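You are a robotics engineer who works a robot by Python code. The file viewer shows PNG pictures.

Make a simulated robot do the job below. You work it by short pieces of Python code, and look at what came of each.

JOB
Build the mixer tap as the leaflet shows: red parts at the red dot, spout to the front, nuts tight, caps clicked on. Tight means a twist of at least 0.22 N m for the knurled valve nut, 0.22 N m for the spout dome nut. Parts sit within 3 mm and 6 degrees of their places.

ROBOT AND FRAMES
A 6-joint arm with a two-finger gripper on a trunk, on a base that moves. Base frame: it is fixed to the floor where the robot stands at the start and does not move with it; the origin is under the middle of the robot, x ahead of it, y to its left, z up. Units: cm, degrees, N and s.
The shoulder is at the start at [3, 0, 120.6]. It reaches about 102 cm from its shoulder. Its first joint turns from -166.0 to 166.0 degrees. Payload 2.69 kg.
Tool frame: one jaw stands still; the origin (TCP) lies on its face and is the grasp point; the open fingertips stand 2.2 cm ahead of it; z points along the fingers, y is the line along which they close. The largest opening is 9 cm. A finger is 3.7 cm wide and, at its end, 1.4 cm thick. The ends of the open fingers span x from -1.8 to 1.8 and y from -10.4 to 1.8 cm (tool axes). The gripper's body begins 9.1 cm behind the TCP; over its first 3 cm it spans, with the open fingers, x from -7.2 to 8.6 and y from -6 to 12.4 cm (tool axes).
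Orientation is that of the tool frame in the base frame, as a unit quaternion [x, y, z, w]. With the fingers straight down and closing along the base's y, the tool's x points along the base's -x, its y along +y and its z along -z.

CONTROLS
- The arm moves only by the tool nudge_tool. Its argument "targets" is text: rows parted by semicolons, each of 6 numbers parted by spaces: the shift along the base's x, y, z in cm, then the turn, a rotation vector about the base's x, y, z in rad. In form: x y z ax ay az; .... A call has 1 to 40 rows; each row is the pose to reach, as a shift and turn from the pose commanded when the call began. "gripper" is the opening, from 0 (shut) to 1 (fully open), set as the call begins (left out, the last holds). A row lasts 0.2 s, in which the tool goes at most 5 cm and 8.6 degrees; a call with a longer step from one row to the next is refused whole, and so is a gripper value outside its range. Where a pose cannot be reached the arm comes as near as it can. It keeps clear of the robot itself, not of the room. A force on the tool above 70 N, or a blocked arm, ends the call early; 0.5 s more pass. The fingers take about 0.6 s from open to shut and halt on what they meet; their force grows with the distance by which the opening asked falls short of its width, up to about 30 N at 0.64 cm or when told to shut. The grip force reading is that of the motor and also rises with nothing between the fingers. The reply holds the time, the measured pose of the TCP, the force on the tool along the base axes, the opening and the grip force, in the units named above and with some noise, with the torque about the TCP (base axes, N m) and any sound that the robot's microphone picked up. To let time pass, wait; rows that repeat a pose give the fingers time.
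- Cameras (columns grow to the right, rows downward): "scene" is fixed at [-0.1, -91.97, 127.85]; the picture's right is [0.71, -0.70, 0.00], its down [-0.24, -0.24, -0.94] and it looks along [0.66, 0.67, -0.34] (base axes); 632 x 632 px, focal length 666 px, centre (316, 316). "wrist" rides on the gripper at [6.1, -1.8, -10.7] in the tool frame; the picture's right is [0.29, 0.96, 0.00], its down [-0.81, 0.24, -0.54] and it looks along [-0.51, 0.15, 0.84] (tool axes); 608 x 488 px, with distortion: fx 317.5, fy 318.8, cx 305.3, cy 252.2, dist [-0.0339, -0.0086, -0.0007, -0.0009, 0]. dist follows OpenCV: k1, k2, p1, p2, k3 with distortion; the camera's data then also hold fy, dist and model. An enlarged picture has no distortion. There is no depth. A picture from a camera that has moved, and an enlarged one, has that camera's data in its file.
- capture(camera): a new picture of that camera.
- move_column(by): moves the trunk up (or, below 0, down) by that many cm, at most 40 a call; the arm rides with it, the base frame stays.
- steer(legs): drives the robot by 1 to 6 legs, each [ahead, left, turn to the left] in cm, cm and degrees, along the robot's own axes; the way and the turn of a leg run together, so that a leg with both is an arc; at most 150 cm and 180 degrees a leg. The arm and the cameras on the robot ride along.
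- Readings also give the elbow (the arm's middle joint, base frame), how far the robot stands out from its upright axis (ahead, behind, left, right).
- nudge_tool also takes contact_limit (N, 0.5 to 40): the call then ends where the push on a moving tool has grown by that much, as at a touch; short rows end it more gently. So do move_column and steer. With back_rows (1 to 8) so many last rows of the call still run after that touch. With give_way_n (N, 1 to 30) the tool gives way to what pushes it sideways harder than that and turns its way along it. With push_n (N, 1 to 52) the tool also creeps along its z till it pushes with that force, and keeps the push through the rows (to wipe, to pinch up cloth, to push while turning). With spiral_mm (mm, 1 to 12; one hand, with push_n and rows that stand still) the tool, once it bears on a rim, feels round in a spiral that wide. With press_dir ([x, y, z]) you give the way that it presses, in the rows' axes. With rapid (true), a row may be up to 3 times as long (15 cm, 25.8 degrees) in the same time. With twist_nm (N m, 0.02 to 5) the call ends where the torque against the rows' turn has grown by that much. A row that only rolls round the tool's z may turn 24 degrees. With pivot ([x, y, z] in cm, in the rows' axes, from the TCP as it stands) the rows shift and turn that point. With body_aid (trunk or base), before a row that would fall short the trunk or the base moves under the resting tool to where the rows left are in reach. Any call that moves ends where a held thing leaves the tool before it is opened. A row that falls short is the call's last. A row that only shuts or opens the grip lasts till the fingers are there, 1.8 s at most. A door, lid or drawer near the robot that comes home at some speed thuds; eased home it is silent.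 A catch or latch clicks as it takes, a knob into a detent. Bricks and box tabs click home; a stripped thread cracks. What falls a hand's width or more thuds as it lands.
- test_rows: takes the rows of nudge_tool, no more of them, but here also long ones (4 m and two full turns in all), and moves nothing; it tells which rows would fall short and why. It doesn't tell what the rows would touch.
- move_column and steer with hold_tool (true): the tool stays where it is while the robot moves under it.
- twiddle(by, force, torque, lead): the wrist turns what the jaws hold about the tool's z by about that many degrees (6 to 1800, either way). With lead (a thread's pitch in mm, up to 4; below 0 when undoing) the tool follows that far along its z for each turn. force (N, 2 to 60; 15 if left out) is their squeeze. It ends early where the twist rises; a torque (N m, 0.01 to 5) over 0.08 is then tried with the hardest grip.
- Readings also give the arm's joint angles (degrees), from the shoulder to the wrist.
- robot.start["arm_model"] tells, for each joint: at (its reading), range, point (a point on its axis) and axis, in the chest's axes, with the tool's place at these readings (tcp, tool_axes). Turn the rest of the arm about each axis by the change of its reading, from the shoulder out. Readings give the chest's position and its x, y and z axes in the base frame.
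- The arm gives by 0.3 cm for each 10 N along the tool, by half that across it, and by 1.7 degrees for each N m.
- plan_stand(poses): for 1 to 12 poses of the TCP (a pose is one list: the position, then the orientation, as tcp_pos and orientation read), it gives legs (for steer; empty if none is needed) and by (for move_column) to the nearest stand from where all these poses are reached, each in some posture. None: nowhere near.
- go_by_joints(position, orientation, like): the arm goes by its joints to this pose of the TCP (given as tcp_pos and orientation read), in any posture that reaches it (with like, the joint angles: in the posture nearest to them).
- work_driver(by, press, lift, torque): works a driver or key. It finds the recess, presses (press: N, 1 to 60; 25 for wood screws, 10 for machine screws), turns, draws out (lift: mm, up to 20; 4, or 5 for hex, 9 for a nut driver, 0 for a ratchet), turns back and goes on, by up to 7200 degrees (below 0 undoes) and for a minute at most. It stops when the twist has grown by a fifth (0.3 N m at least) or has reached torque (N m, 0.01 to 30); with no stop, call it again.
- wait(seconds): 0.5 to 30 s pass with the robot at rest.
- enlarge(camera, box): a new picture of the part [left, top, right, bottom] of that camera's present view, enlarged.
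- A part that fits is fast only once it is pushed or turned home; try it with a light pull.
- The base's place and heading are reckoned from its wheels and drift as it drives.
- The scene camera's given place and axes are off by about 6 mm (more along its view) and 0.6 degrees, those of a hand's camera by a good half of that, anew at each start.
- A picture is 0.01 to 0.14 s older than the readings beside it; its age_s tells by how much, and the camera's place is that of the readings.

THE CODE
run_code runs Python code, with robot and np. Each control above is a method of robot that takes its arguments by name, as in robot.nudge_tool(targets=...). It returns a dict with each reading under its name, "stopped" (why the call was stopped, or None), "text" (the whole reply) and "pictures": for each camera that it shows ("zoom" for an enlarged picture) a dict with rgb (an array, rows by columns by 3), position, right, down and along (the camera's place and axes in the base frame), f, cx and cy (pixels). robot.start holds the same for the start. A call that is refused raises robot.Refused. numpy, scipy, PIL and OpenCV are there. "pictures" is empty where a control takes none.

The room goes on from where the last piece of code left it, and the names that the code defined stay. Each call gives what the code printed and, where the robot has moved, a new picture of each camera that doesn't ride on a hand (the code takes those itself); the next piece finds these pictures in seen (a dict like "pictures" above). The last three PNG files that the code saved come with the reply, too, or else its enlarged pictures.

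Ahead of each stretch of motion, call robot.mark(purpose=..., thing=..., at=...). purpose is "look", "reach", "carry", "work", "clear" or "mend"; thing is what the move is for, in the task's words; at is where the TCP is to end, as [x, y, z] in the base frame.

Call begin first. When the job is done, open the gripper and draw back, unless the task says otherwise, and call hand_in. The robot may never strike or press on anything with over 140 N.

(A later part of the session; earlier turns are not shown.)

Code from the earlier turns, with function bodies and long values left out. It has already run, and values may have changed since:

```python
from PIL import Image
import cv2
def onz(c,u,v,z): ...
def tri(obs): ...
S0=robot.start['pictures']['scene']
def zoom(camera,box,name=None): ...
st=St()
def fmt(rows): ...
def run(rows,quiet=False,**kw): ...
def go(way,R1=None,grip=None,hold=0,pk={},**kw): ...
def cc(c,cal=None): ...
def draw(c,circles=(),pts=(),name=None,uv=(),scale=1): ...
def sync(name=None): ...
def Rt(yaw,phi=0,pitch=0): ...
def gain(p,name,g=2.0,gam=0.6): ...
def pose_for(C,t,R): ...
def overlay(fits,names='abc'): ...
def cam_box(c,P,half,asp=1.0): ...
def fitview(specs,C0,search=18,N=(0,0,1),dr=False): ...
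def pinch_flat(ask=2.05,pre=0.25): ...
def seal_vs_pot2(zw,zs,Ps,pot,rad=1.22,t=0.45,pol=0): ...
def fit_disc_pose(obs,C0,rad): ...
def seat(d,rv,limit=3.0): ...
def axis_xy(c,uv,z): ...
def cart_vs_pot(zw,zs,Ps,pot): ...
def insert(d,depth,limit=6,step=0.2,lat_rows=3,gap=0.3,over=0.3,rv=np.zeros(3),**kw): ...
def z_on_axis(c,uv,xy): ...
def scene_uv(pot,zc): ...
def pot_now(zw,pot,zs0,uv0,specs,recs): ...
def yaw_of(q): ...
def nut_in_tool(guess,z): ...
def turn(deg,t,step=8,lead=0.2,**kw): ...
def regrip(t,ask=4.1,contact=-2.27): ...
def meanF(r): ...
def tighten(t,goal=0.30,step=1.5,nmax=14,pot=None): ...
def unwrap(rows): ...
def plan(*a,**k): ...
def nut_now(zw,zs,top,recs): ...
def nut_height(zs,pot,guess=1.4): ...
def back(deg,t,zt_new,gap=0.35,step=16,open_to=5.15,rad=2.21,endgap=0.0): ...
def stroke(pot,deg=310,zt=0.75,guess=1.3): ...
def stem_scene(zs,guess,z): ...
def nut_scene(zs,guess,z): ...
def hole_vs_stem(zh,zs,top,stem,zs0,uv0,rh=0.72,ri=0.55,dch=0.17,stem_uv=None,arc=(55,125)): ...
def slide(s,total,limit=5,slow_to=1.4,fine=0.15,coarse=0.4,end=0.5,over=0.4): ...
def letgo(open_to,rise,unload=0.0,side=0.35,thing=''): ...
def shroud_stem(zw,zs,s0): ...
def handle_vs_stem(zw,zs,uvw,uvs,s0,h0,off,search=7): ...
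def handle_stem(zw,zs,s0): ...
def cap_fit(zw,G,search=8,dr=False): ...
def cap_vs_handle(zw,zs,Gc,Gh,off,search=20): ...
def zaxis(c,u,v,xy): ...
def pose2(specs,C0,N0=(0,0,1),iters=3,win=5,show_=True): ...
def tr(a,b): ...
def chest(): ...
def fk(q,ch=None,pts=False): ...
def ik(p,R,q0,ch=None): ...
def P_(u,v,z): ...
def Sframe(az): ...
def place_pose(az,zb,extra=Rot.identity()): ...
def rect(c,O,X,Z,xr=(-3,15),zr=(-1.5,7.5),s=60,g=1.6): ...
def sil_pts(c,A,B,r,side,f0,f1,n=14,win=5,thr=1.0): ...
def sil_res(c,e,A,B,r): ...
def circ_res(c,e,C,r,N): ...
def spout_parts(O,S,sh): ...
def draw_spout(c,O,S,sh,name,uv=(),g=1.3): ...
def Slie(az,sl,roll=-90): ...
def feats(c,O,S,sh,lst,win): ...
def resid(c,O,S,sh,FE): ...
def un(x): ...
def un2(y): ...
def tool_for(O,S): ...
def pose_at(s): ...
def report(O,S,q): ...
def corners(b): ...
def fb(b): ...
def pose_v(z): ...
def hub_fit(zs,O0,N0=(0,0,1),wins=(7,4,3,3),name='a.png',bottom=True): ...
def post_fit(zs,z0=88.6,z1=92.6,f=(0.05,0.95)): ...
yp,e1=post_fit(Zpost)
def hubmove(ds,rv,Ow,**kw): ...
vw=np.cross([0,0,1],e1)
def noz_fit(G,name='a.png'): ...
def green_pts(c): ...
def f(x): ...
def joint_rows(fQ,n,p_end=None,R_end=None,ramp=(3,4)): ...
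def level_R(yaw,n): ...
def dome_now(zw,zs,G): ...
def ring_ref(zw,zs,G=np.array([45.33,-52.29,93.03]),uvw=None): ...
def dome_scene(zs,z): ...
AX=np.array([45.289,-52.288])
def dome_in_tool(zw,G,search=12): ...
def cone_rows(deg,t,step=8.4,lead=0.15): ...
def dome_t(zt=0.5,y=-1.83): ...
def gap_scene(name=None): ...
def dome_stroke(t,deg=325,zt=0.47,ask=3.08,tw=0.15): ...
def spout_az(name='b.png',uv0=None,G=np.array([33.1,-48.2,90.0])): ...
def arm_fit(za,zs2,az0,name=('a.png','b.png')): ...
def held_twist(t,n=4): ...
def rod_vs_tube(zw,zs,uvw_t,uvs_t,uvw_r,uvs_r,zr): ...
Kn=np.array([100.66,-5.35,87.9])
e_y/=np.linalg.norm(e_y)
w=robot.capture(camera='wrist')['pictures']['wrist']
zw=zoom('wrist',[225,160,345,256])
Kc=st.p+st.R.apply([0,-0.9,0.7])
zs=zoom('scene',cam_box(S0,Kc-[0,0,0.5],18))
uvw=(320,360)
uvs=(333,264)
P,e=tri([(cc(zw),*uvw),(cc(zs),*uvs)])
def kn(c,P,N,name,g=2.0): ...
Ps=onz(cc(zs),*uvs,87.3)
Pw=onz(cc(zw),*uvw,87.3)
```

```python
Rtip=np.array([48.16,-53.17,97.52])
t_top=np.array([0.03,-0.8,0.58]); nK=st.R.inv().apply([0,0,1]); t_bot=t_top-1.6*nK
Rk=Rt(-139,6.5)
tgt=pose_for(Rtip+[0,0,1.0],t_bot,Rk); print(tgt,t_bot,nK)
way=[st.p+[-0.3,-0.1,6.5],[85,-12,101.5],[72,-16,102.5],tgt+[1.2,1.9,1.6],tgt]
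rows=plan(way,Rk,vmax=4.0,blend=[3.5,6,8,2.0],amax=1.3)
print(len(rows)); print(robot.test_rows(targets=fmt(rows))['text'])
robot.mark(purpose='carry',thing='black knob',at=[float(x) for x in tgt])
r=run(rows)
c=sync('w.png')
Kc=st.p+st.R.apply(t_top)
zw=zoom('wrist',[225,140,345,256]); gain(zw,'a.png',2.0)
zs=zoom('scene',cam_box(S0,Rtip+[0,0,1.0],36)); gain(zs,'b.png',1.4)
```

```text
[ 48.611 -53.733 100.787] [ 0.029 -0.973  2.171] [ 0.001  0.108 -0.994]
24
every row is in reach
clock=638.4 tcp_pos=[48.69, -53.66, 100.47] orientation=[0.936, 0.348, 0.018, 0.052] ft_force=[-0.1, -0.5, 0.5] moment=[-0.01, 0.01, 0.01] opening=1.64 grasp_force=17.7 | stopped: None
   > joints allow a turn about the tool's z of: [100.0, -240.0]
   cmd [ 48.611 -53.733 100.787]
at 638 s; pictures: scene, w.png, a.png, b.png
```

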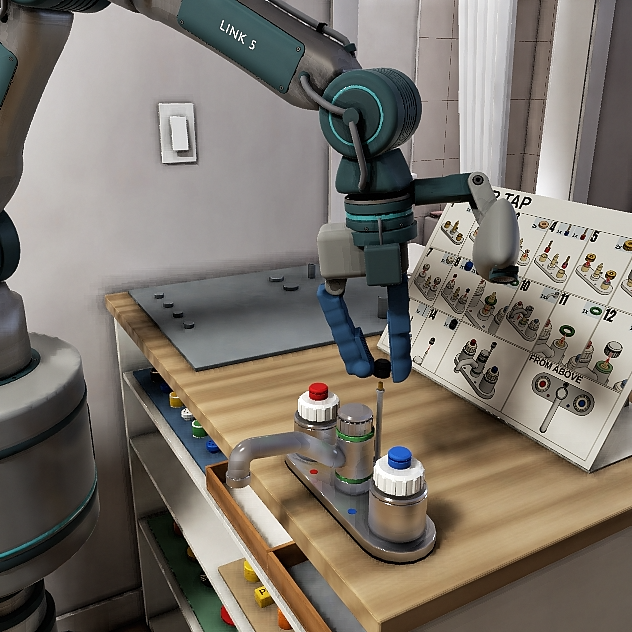

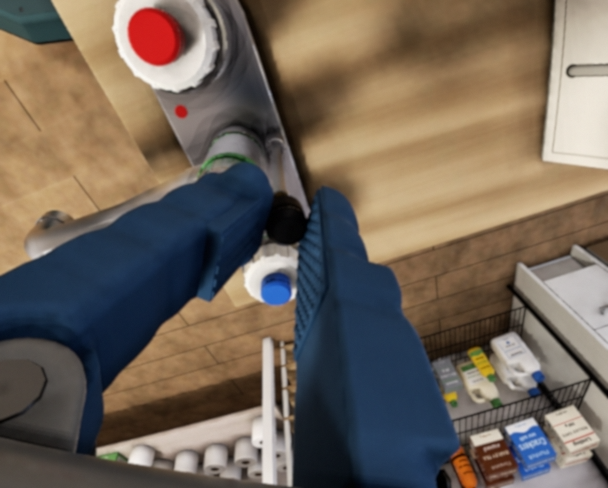

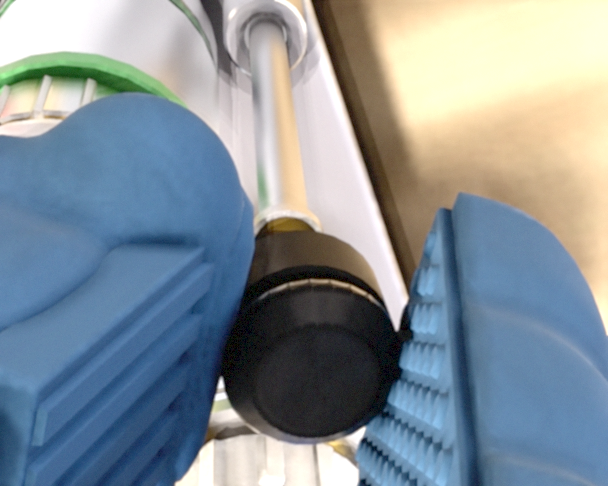

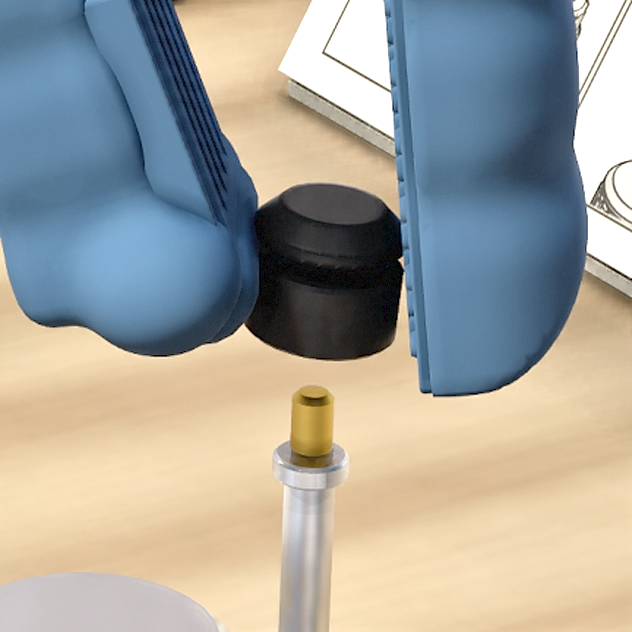

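```python
zs2=zoom('scene',cam_box(S0,Rtip+[0,0,0.9],24)); zw2=zoom('wrist',[240,172,330,252])
def g_(c,g=2.0):
    d=dict(c); d.pop('_sm',None); d['rgb']=(np.clip(np.asarray(c['rgb']).astype(float)/255*g,0,1)**0.6*255).astype(np.uint8); return d
gs,gw=g_(zs2,1.3),g_(zw2,2.0)
Kt=st.p+st.R.apply(t_top); print(Kt)
N0=st.R.apply(nK); print(N0)
draw(gs,[(Kt,0.62,N0),(Kt-N0*0.42,0.895,N0),(Kt-N0*1.6,0.89,N0),(Rtip,0.2),(Rtip-[0,0,0.85],0.45)],name='a.png')
draw(gw,[(Kt,0.62,N0),(Kt-N0*0.42,0.895,N0),(Kt-N0*1.6,0.89,N0),(Rtip,0.2),(Rtip-[0,0,0.85],0.45)],name='b.png')
```

```text
[ 48.227 -53.233  99.861]
[0.    0.006 1.   ]
at 638 s; pictures: a.png, b.png
```

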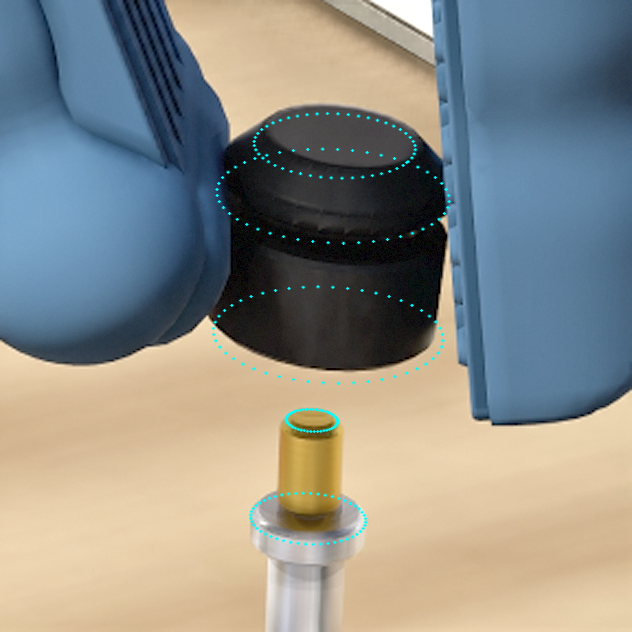

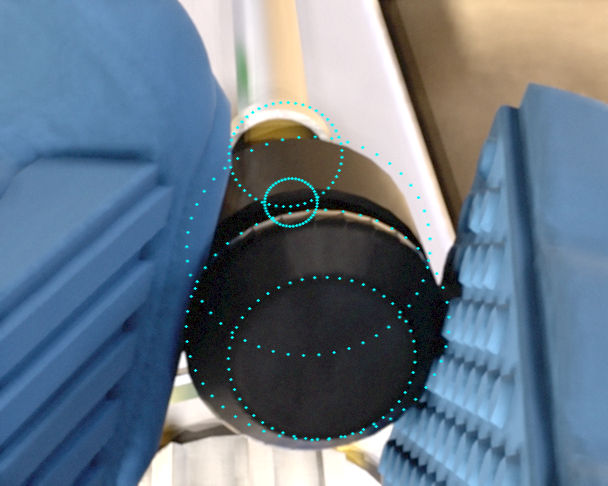

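```python
K0=Kt+[0,0,0.1]
N1=np.array([0,0,1.])+0.06*e1
Cs0=[onz(cc(gs),337,137,K0[2]),onz(cc(gw),321,362,K0[2])]
specs=[(gs,0,0.62,[(0,359)]),(gs,-1.6,0.87,[(15,165)]),(gw,-0.42,0.895,[(50,130)]),(gw,-0.42,0.895,[(235,320)]),(gw,-1.6,0.87,[(260,335)])]
C,N,recs=pose2(specs,np.array(Cs0),N1,win=6,iters=4); overlay(recs)
print('bottom',C-1.6*N,'lean e1',np.degrees(N@e1),'vw',np.degrees(N@vw))
```

```text
pose2 [ 48.281 -53.233  99.931] miss 0.067 N [ 0.069 -0.042  0.997] tilt 4.6 med 1.07
bottom [ 48.17  -53.165  98.337] lean e1 4.427984492076241 vw 1.3732693503471514
at 638 s; pictures: a.png, b.png
```

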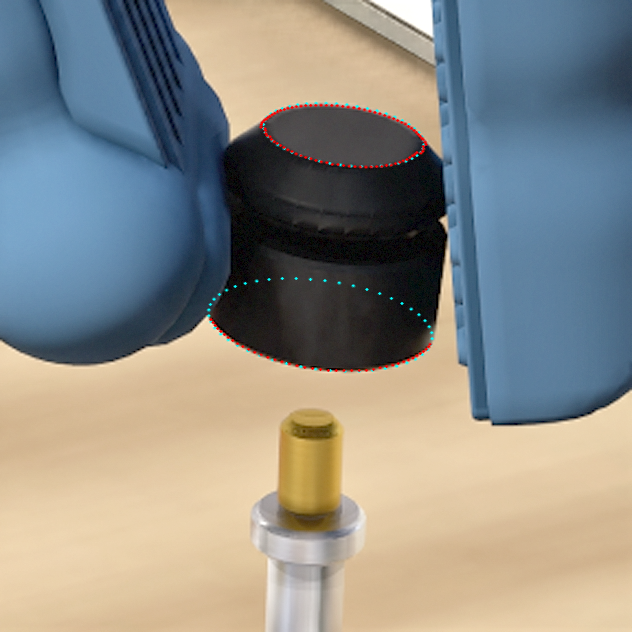

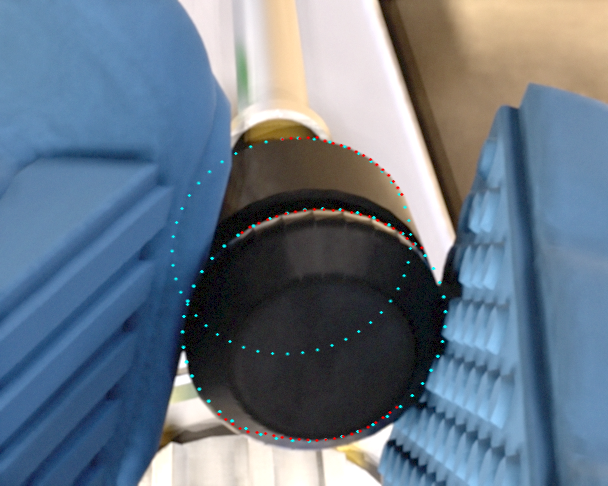

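```python
Kb=C-1.6*N
rv=np.cross(N,[0,0,1]); rv*=0.95
dl=np.r_[Rtip[:2]-Kb[:2],0]-0.025*e1; print(dl,np.degrees(rv))
ds=[dl*min(1,(i+1)/3)+[0,0,-z] for i,z in enumerate([0.15,0.32,0.5,0.68,0.85,1.0,1.15,1.3,1.45,1.6,1.75,1.9,2.05])]
robot.mark(purpose='work',thing='black knob',at=[float(x) for x in st.p+[0,0,-1.7]])
p_before=st.p.copy(); R_before=st.R; tK=st.R.inv().apply(Kb-st.p); nK=st.R.inv().apply(N)
r=hubmove(ds,rv,Kb,contact_limit=4)
print(r['text'][-600:])
c=sync()
print('knob bottom by tool',st.p+st.R.apply(tK), st.R.apply(nK))
zs3=zoom('scene',cam_box(S0,Rtip+[0,0,0.2],24)); gain(zs3,'a.png',1.3); zw3=zoom('wrist',[240,172,330,252]); gain(zw3,'b.png',2.0)
```

```text
[-0.027  0.014  0.   ] [-2.296 -3.759  0.   ]
clock=641.5 tcp_pos=[48.38, -53.65, 99.08] orientation=[0.933, 0.347, 0.042, 0.084] ft_force=[-0.7, 0.4, 1.6] moment=[0.04, 0.01, -0.02] opening=1.64 grasp_force=16.9 | stopped: stopped in row 13: the force on the tool changed by as much as was asked; the commanded pose now lies on the row's line, as far along as the tool got
   > joints allow a turn about the tool's z of: [100.0, -230.0]
   > heard: snap
   > stopped in row 13: the force on the tool changed by as much as was asked; the commanded pose now lies on the row's line, as far along as the tool got
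   cmd [ 48.38 -53.65  99.08]
0.04, 0.01, -0.02]
opening: 1.64
grasp_force: 16.9
joint angles: [70.3, 28.5, 0.0, 93.9, 6.7, 48.0, 65.1]
elbow: [33.8, -18.51, 139.61]
joints allow a turn about the tool's z of: [100.0, -230.0]
trunk travel left (down, up): [-12.5, 41.5]
robot x, y, heading: [22.81, 2.97, 0.1]
stands out: [33.5, 27.0, 27.0, 69.8]
chest position: [23.16, 2.75, 105.52]
chest axes: [[1.0, 0.0011, -0.0013], [-0.0011, 1.0, 0.0025], [0.0013, -0.0025, 1.0]]
heard: snap
stopped in row 13: the force on the tool changed by as much as was asked; the commanded pose now lies on the row's line, as far along as the tool got
knob bottom by tool [ 48.192 -53.133  96.766] [ 0.001 -0.002  1.   ]
at 642 s; pictures: scene, a.png, b.png
```

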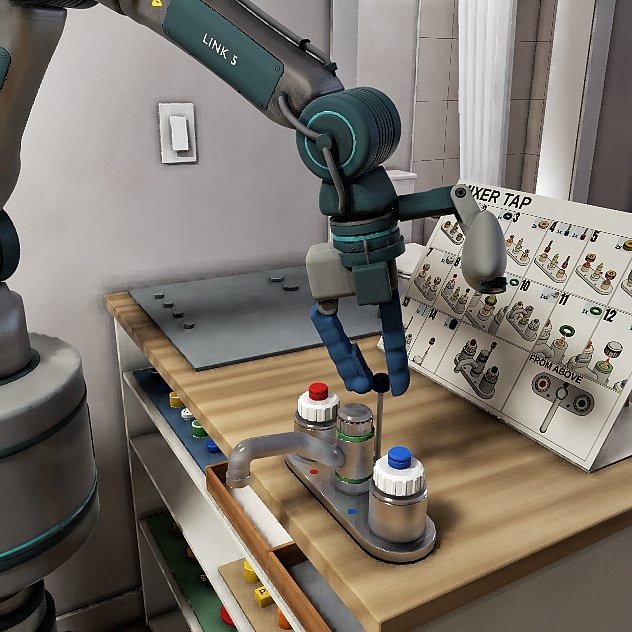

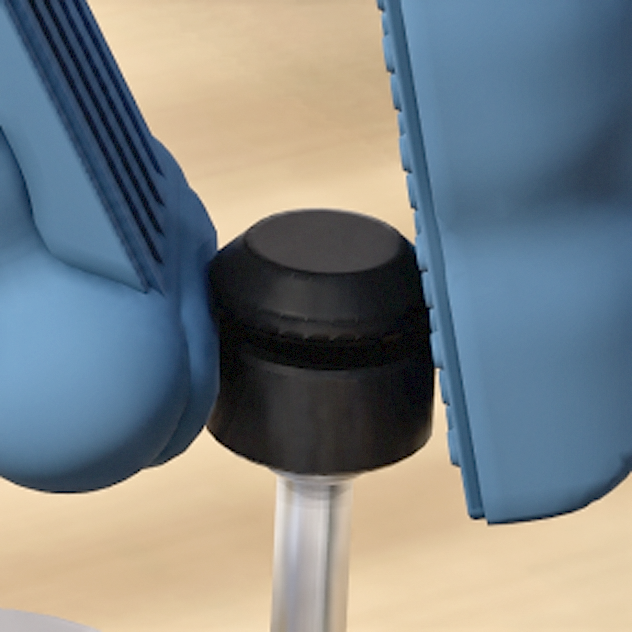

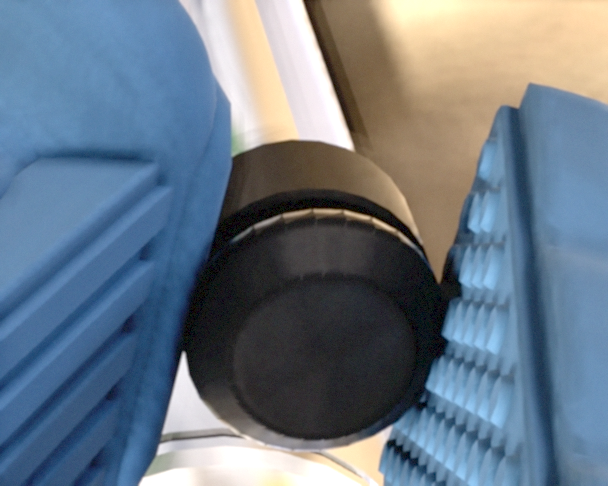

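```python
r=run([[0,0,-z,0,0,0] for z in (0.1,0.2,0.3,0.4,0.5,0.6)],contact_limit=6)
c=sync(); print('knob bottom by tool',st.p+st.R.apply(tK))
zsA=zoom('scene',cam_box(S0,Rtip+[0,0,-0.3],24)); gain(zsA,'a.png',1.3)
r=run([[0,0,z,0,0,0] for z in (0.15,0.3,0.42,0.5)],contact_limit=9)
c=sync(); print('knob bottom by tool',st.p+st.R.apply(tK))
zsB=zoom('scene',cam_box(S0,Rtip+[0,0,-0.3],24)); gain(zsB,'b.png',1.3)
```

```text
clock=643.0 tcp_pos=[48.35, -53.65, 99.08] orientation=[0.933, 0.347, 0.042, 0.084] ft_force=[-1.0, -0.2, 2.0] moment=[0.0, 0.0, -0.02] opening=1.64 grasp_force=17.3 | stopped: stopped in row 5: the force on the tool changed by as much as was asked; the commanded pose now lies on the row's line, as far along as the tool got
   > joints allow a turn about the tool's z of: [100.0, -230.0]
   > stopped in row 5: the force on the tool changed by as much as was asked; the commanded pose now lies on the row's line, as far along as the tool got
   cmd [ 48.35 -53.65  99.08]
knob bottom by tool [ 48.154 -53.13   96.763]
clock=644.8 tcp_pos=[48.45, -53.45, 99.46] orientation=[0.933, 0.346, 0.042, 0.086] ft_force=[1.2, 0.1, 0.0] moment=[-0.03, 0.01, 0.01] opening=1.64 grasp_force=16.7 | stopped: None
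   > joints allow a turn about the tool's z of: [100.0, -230.0]
   cmd [ 48.513 -53.68   99.507]
knob bottom by tool [ 48.169 -53.013  97.323]
at 645 s; pictures: scene, a.png, b.png
```

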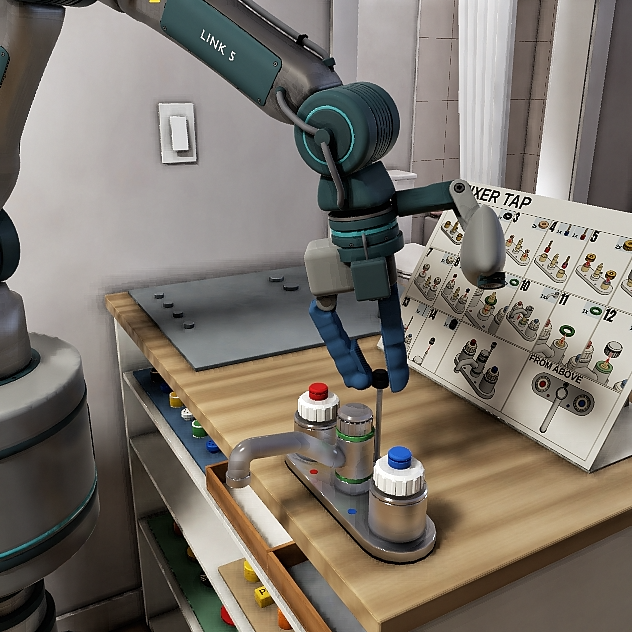

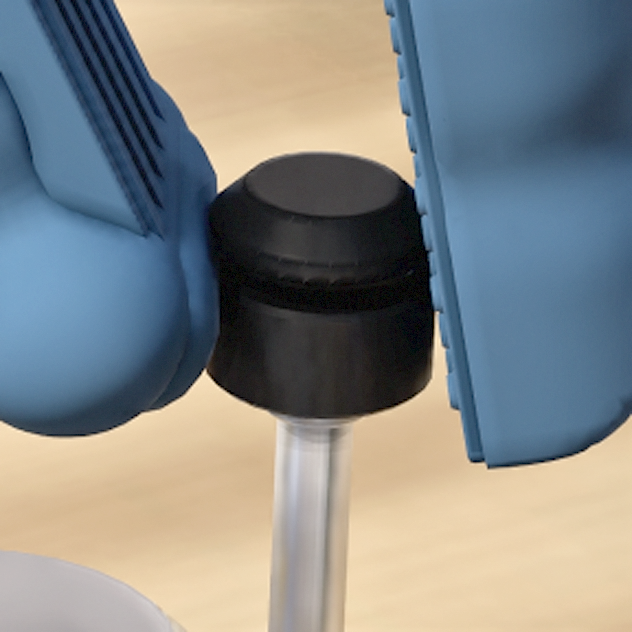

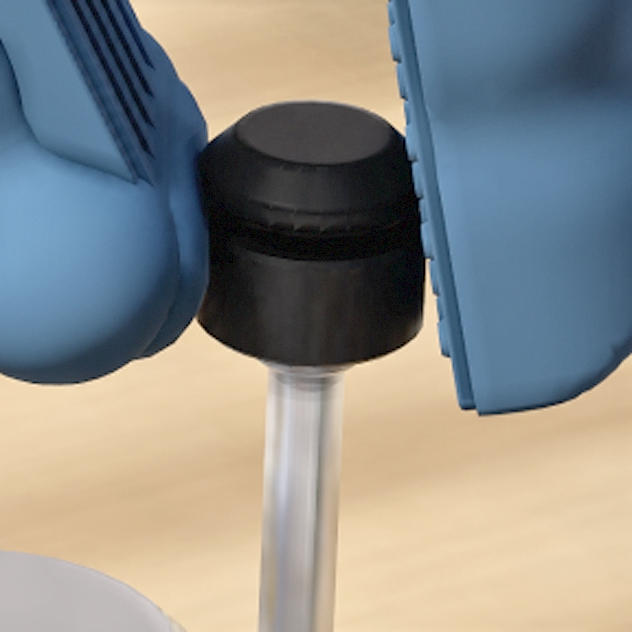

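```python
r=run([[-0.02*min(1,i/2),-0.06*min(1,i/2),-z,0,0,0] for i,z in enumerate((0.15,0.3,0.42,0.54,0.66,0.78,0.9),1)],contact_limit=4)
c=sync(); print('knob bottom by tool',st.p+st.R.apply(tK))
zsC=zoom('scene',cam_box(S0,Rtip+[0,0,-0.3],24)); gain(zsC,'a.png',1.3)
```

```text
clock=646.6 tcp_pos=[48.63, -53.64, 99.16] orientation=[0.933, 0.346, 0.042, 0.085] ft_force=[-1.1, 0.1, 1.3] moment=[0.04, 0.05, 0.0] opening=1.64 grasp_force=17.4 | stopped: stopped in row 7: the force on the tool changed by as much as was asked; the commanded pose now lies on the row's line, as far along as the tool got
   > joints allow a turn about the tool's z of: [100.0, -230.0]
   > stopped in row 7: the force on the tool changed by as much as was asked; the commanded pose now lies on the row's line, as far along as the tool got
   cmd [ 48.63 -53.64  99.16]
knob bottom by tool [ 48.241 -53.064  96.809]
at 647 s; pictures: scene, a.png
```

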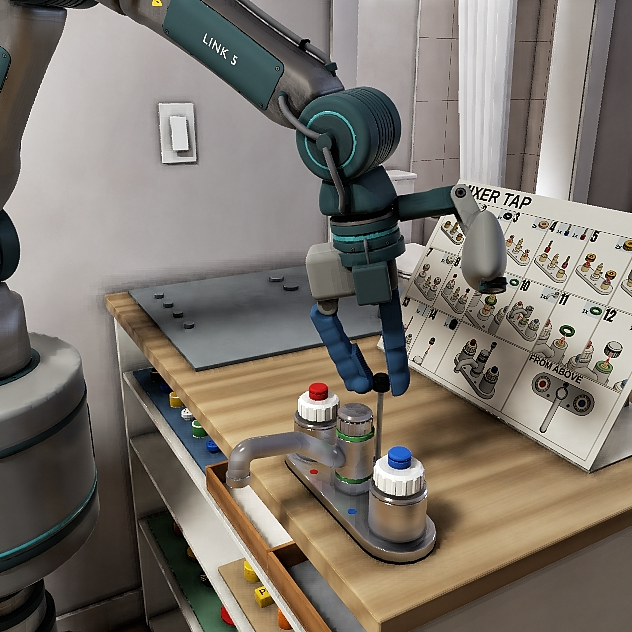

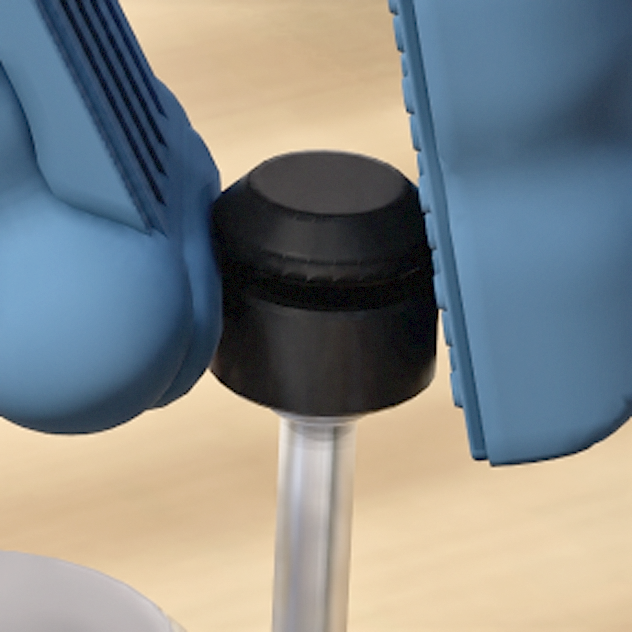

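```python
r=letgo(3.3,9.0,unload=0.0,side=0.3,thing='black knob')
c=sync('w.png')
zt=zoom('scene',[215,355,445,585],'a.png')
```

```text
clock=648.8 tcp_pos=[48.6, -53.65, 108.12] orientation=[0.934, 0.345, 0.042, 0.084] ft_force=[0.0, -0.2, 0.1] moment=[-0.02, 0.0, -0.01] opening=3.34 grasp_force=0.0 | stopped: None
   > joints allow a turn about the tool's z of: [100.0, -240.0]
   cmd [ 48.796 -53.837 108.053]
at 649 s; pictures: scene, w.png, a.png
```

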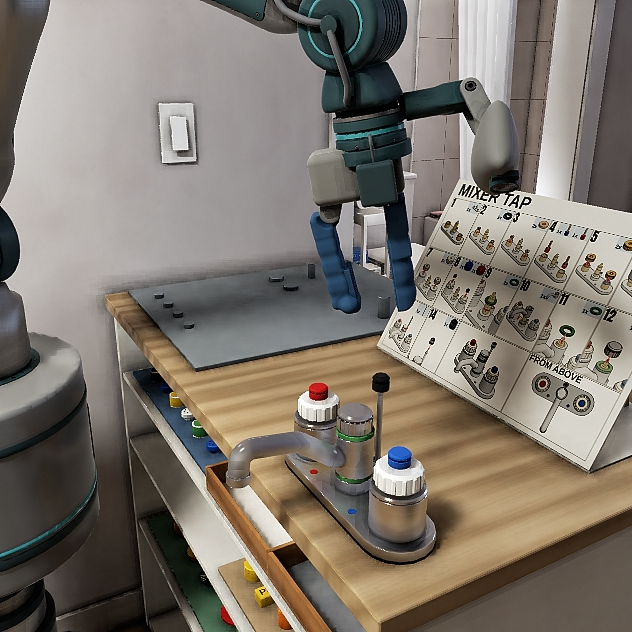

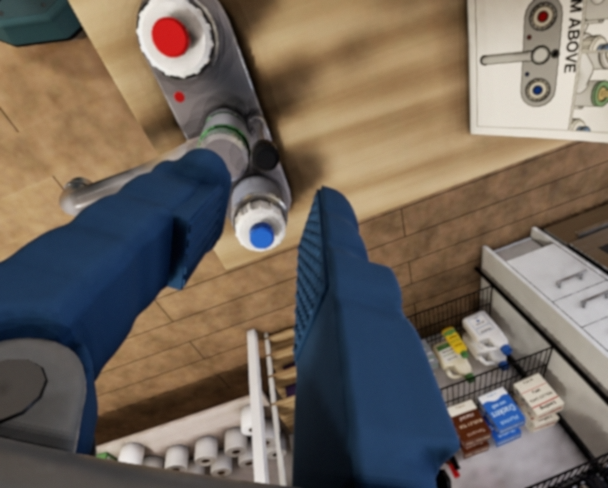

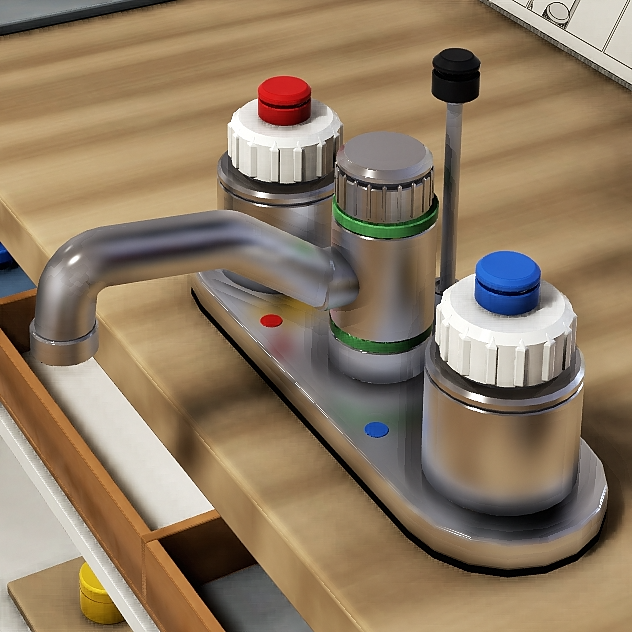

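```python
az=spout_az('z.png')
zoom('scene',[380,300,610,450],'a.png')
zoom('scene',[110,235,410,385],'b.png')
zoom('scene',[400,175,632,400],'c.png')
```

```text
by reach: az 161.9 z 90.39 | by height [(89.87, 158.5, 12.57), (90.1, 160.0, 12.66)] 0.89
at 649 s; pictures: a.png, b.png, c.png
```

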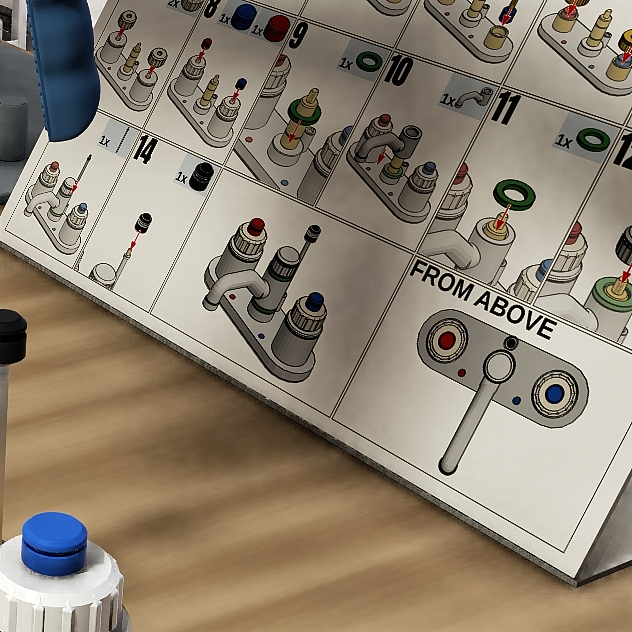

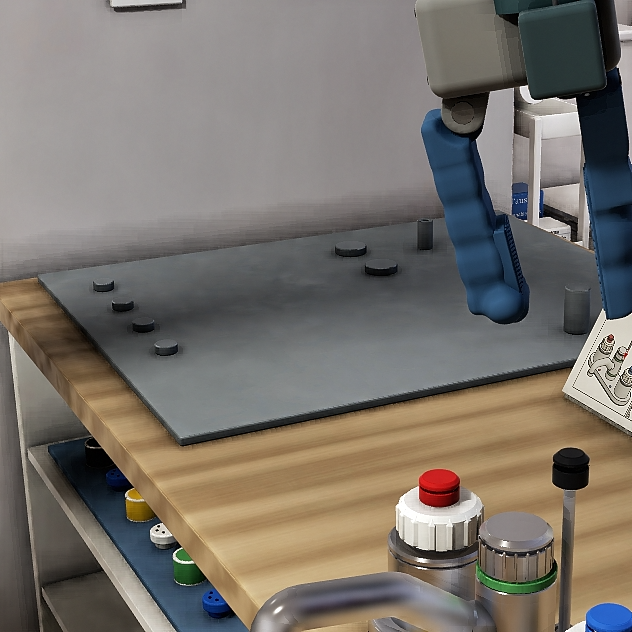

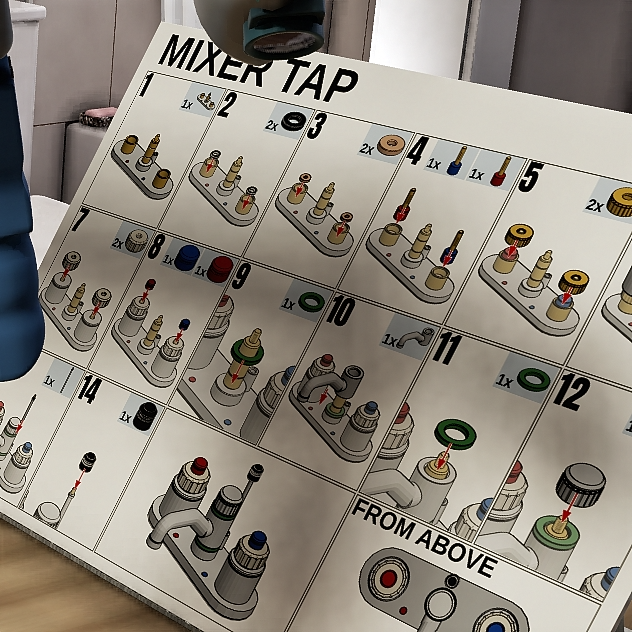

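```python
zwn=zoom('wrist',[40,150,140,230]); gain(zwn,'a.png',1.3)
G=np.r_[AX+12.8*np.array([np.cos(np.radians(161.9)),np.sin(np.radians(161.9))]),90.39]
zsn=zoom('scene',cam_box(S0,G+[0,0,1.5],36))
draw(g_(zwn,1.3),[(G,1.19),(G+[0,0,0.8],1.2)],name='b.png')
draw(zsn,[(G,1.19),(G+[0,0,0.8],1.2)],name='c.png')
print(cc(zwn)['position'])
```

```text
[ 50.651 -46.954 118.449]
at 649 s; pictures: a.png, b.png, c.png
```

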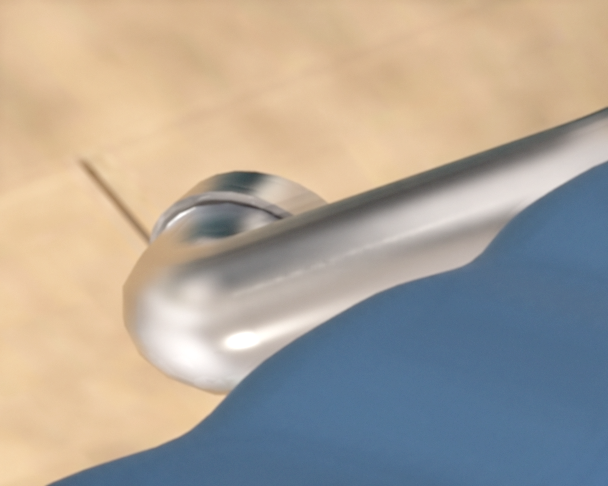

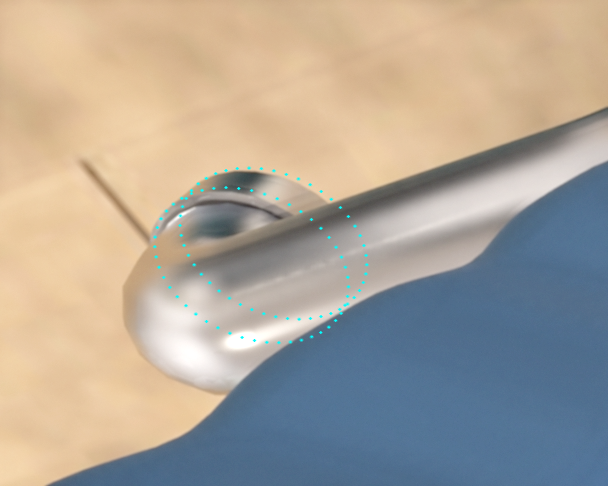

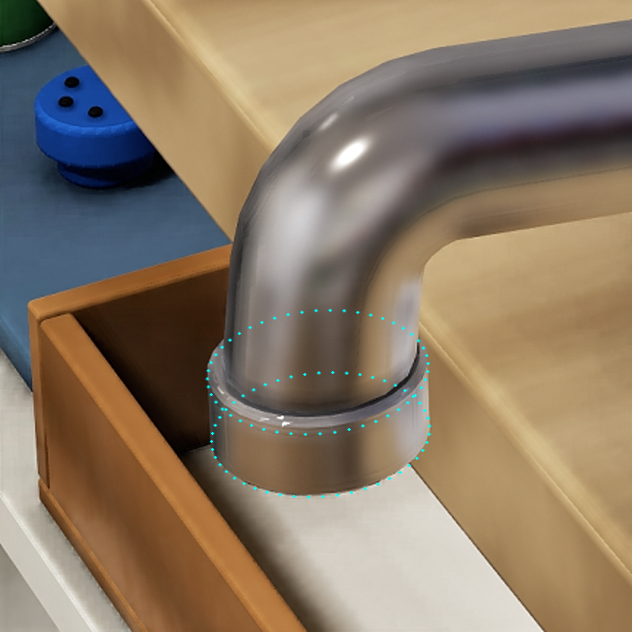

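```python
w=st.c
out={}
for nm,uvw_,uvs_ in (('red',(168,37),(318,387)),('blue',(262,237),(400,452))):
    P,e=tri([(cc(w),*uvw_),(cc(S0),*uvs_)]); print(nm,P,e)
    a=zoom('wrist',cam_box(w,P,36,0.8)); b=zoom('scene',cam_box(S0,P,24)); out[nm]=(a,b,P)
ims=[np.hstack([cv2.resize(draw(out[n][0],[(out[n][2],0.62),(out[n][2]-[0,0,0.35],1.0)]),(608,488)),cv2.resize(draw(out[n][1],[(out[n][2],0.62),(out[n][2]-[0,0,0.35],1.0)]),(488,488))]) for n in out]
Image.fromarray(np.vstack(ims)).save('a.png')
d=out['red'][2]-out['blue'][2]; print('front',np.degrees(np.arctan2(d[1],d[0]))+90, np.linalg.norm(d), (out['red'][2]+out['blue'][2])/2)
```

```text
red [ 47.416 -44.731  94.323] [0.05384142296805142, 0.05384142296805635]
blue [ 43.247 -59.713  94.261] [0.048991741391144455, 0.048991741391138086]
front 164.4493298181567 15.551646377227863 [ 45.331 -52.222  94.292]
at 649 s; pictures: a.png
```

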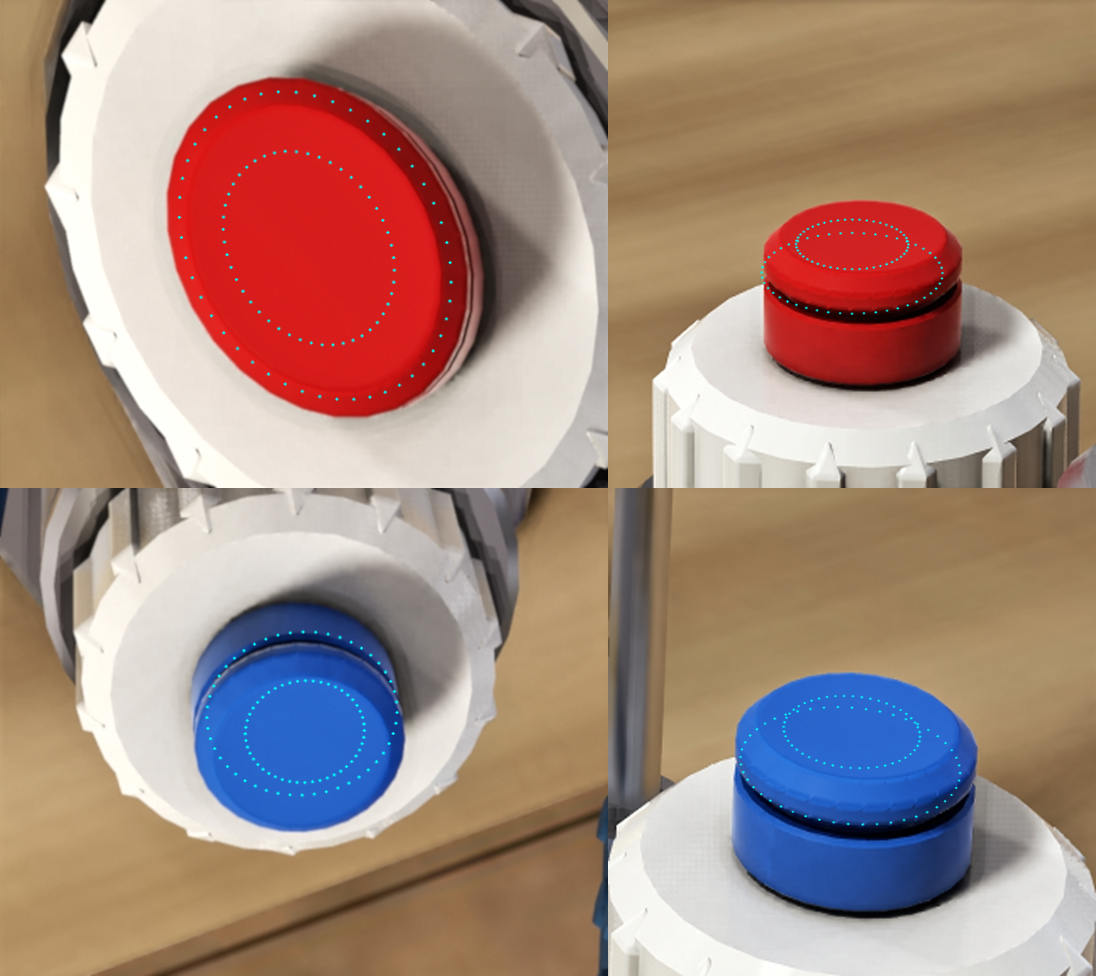

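```python
end=st.p+np.array([-4,6,8.])
robot.mark(purpose='clear',thing='mixer tap',at=[float(x) for x in end])
r=go([end],grip=9.0,pk=dict(vmax=3.0,amax=1.2))
c=sync('w.png')
zoom('scene',[215,355,445,585],'a.png')
print(r['opening'])
```

```text
clock=650.3 tcp_pos=[44.69, -47.88, 116.04] orientation=[0.934, 0.345, 0.043, 0.085] ft_force=[-0.9, 0.3, 0.8] moment=[0.01, 0.0, -0.01] opening=8.99 grasp_force=0.0 | stopped: None
   > joints allow a turn about the tool's z of: [100.0, -230.0]
   cmd [ 44.647 -47.732 116.161]
8.99
at 650 s; pictures: scene, w.png, a.png
```

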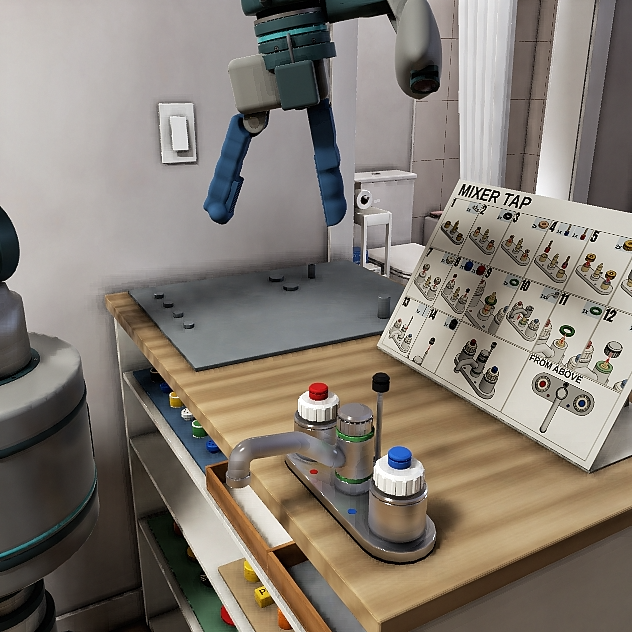

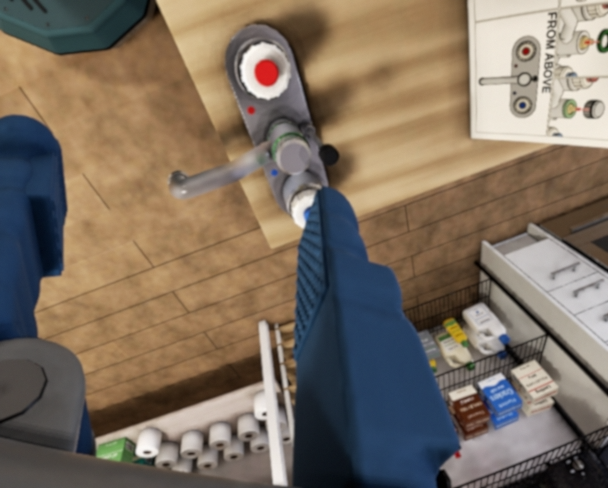

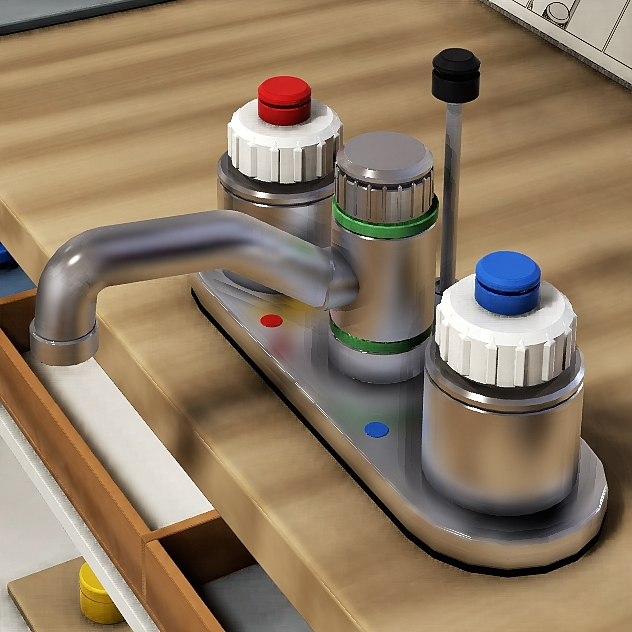

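Request:
hand_in()

```text
Handed in.
```

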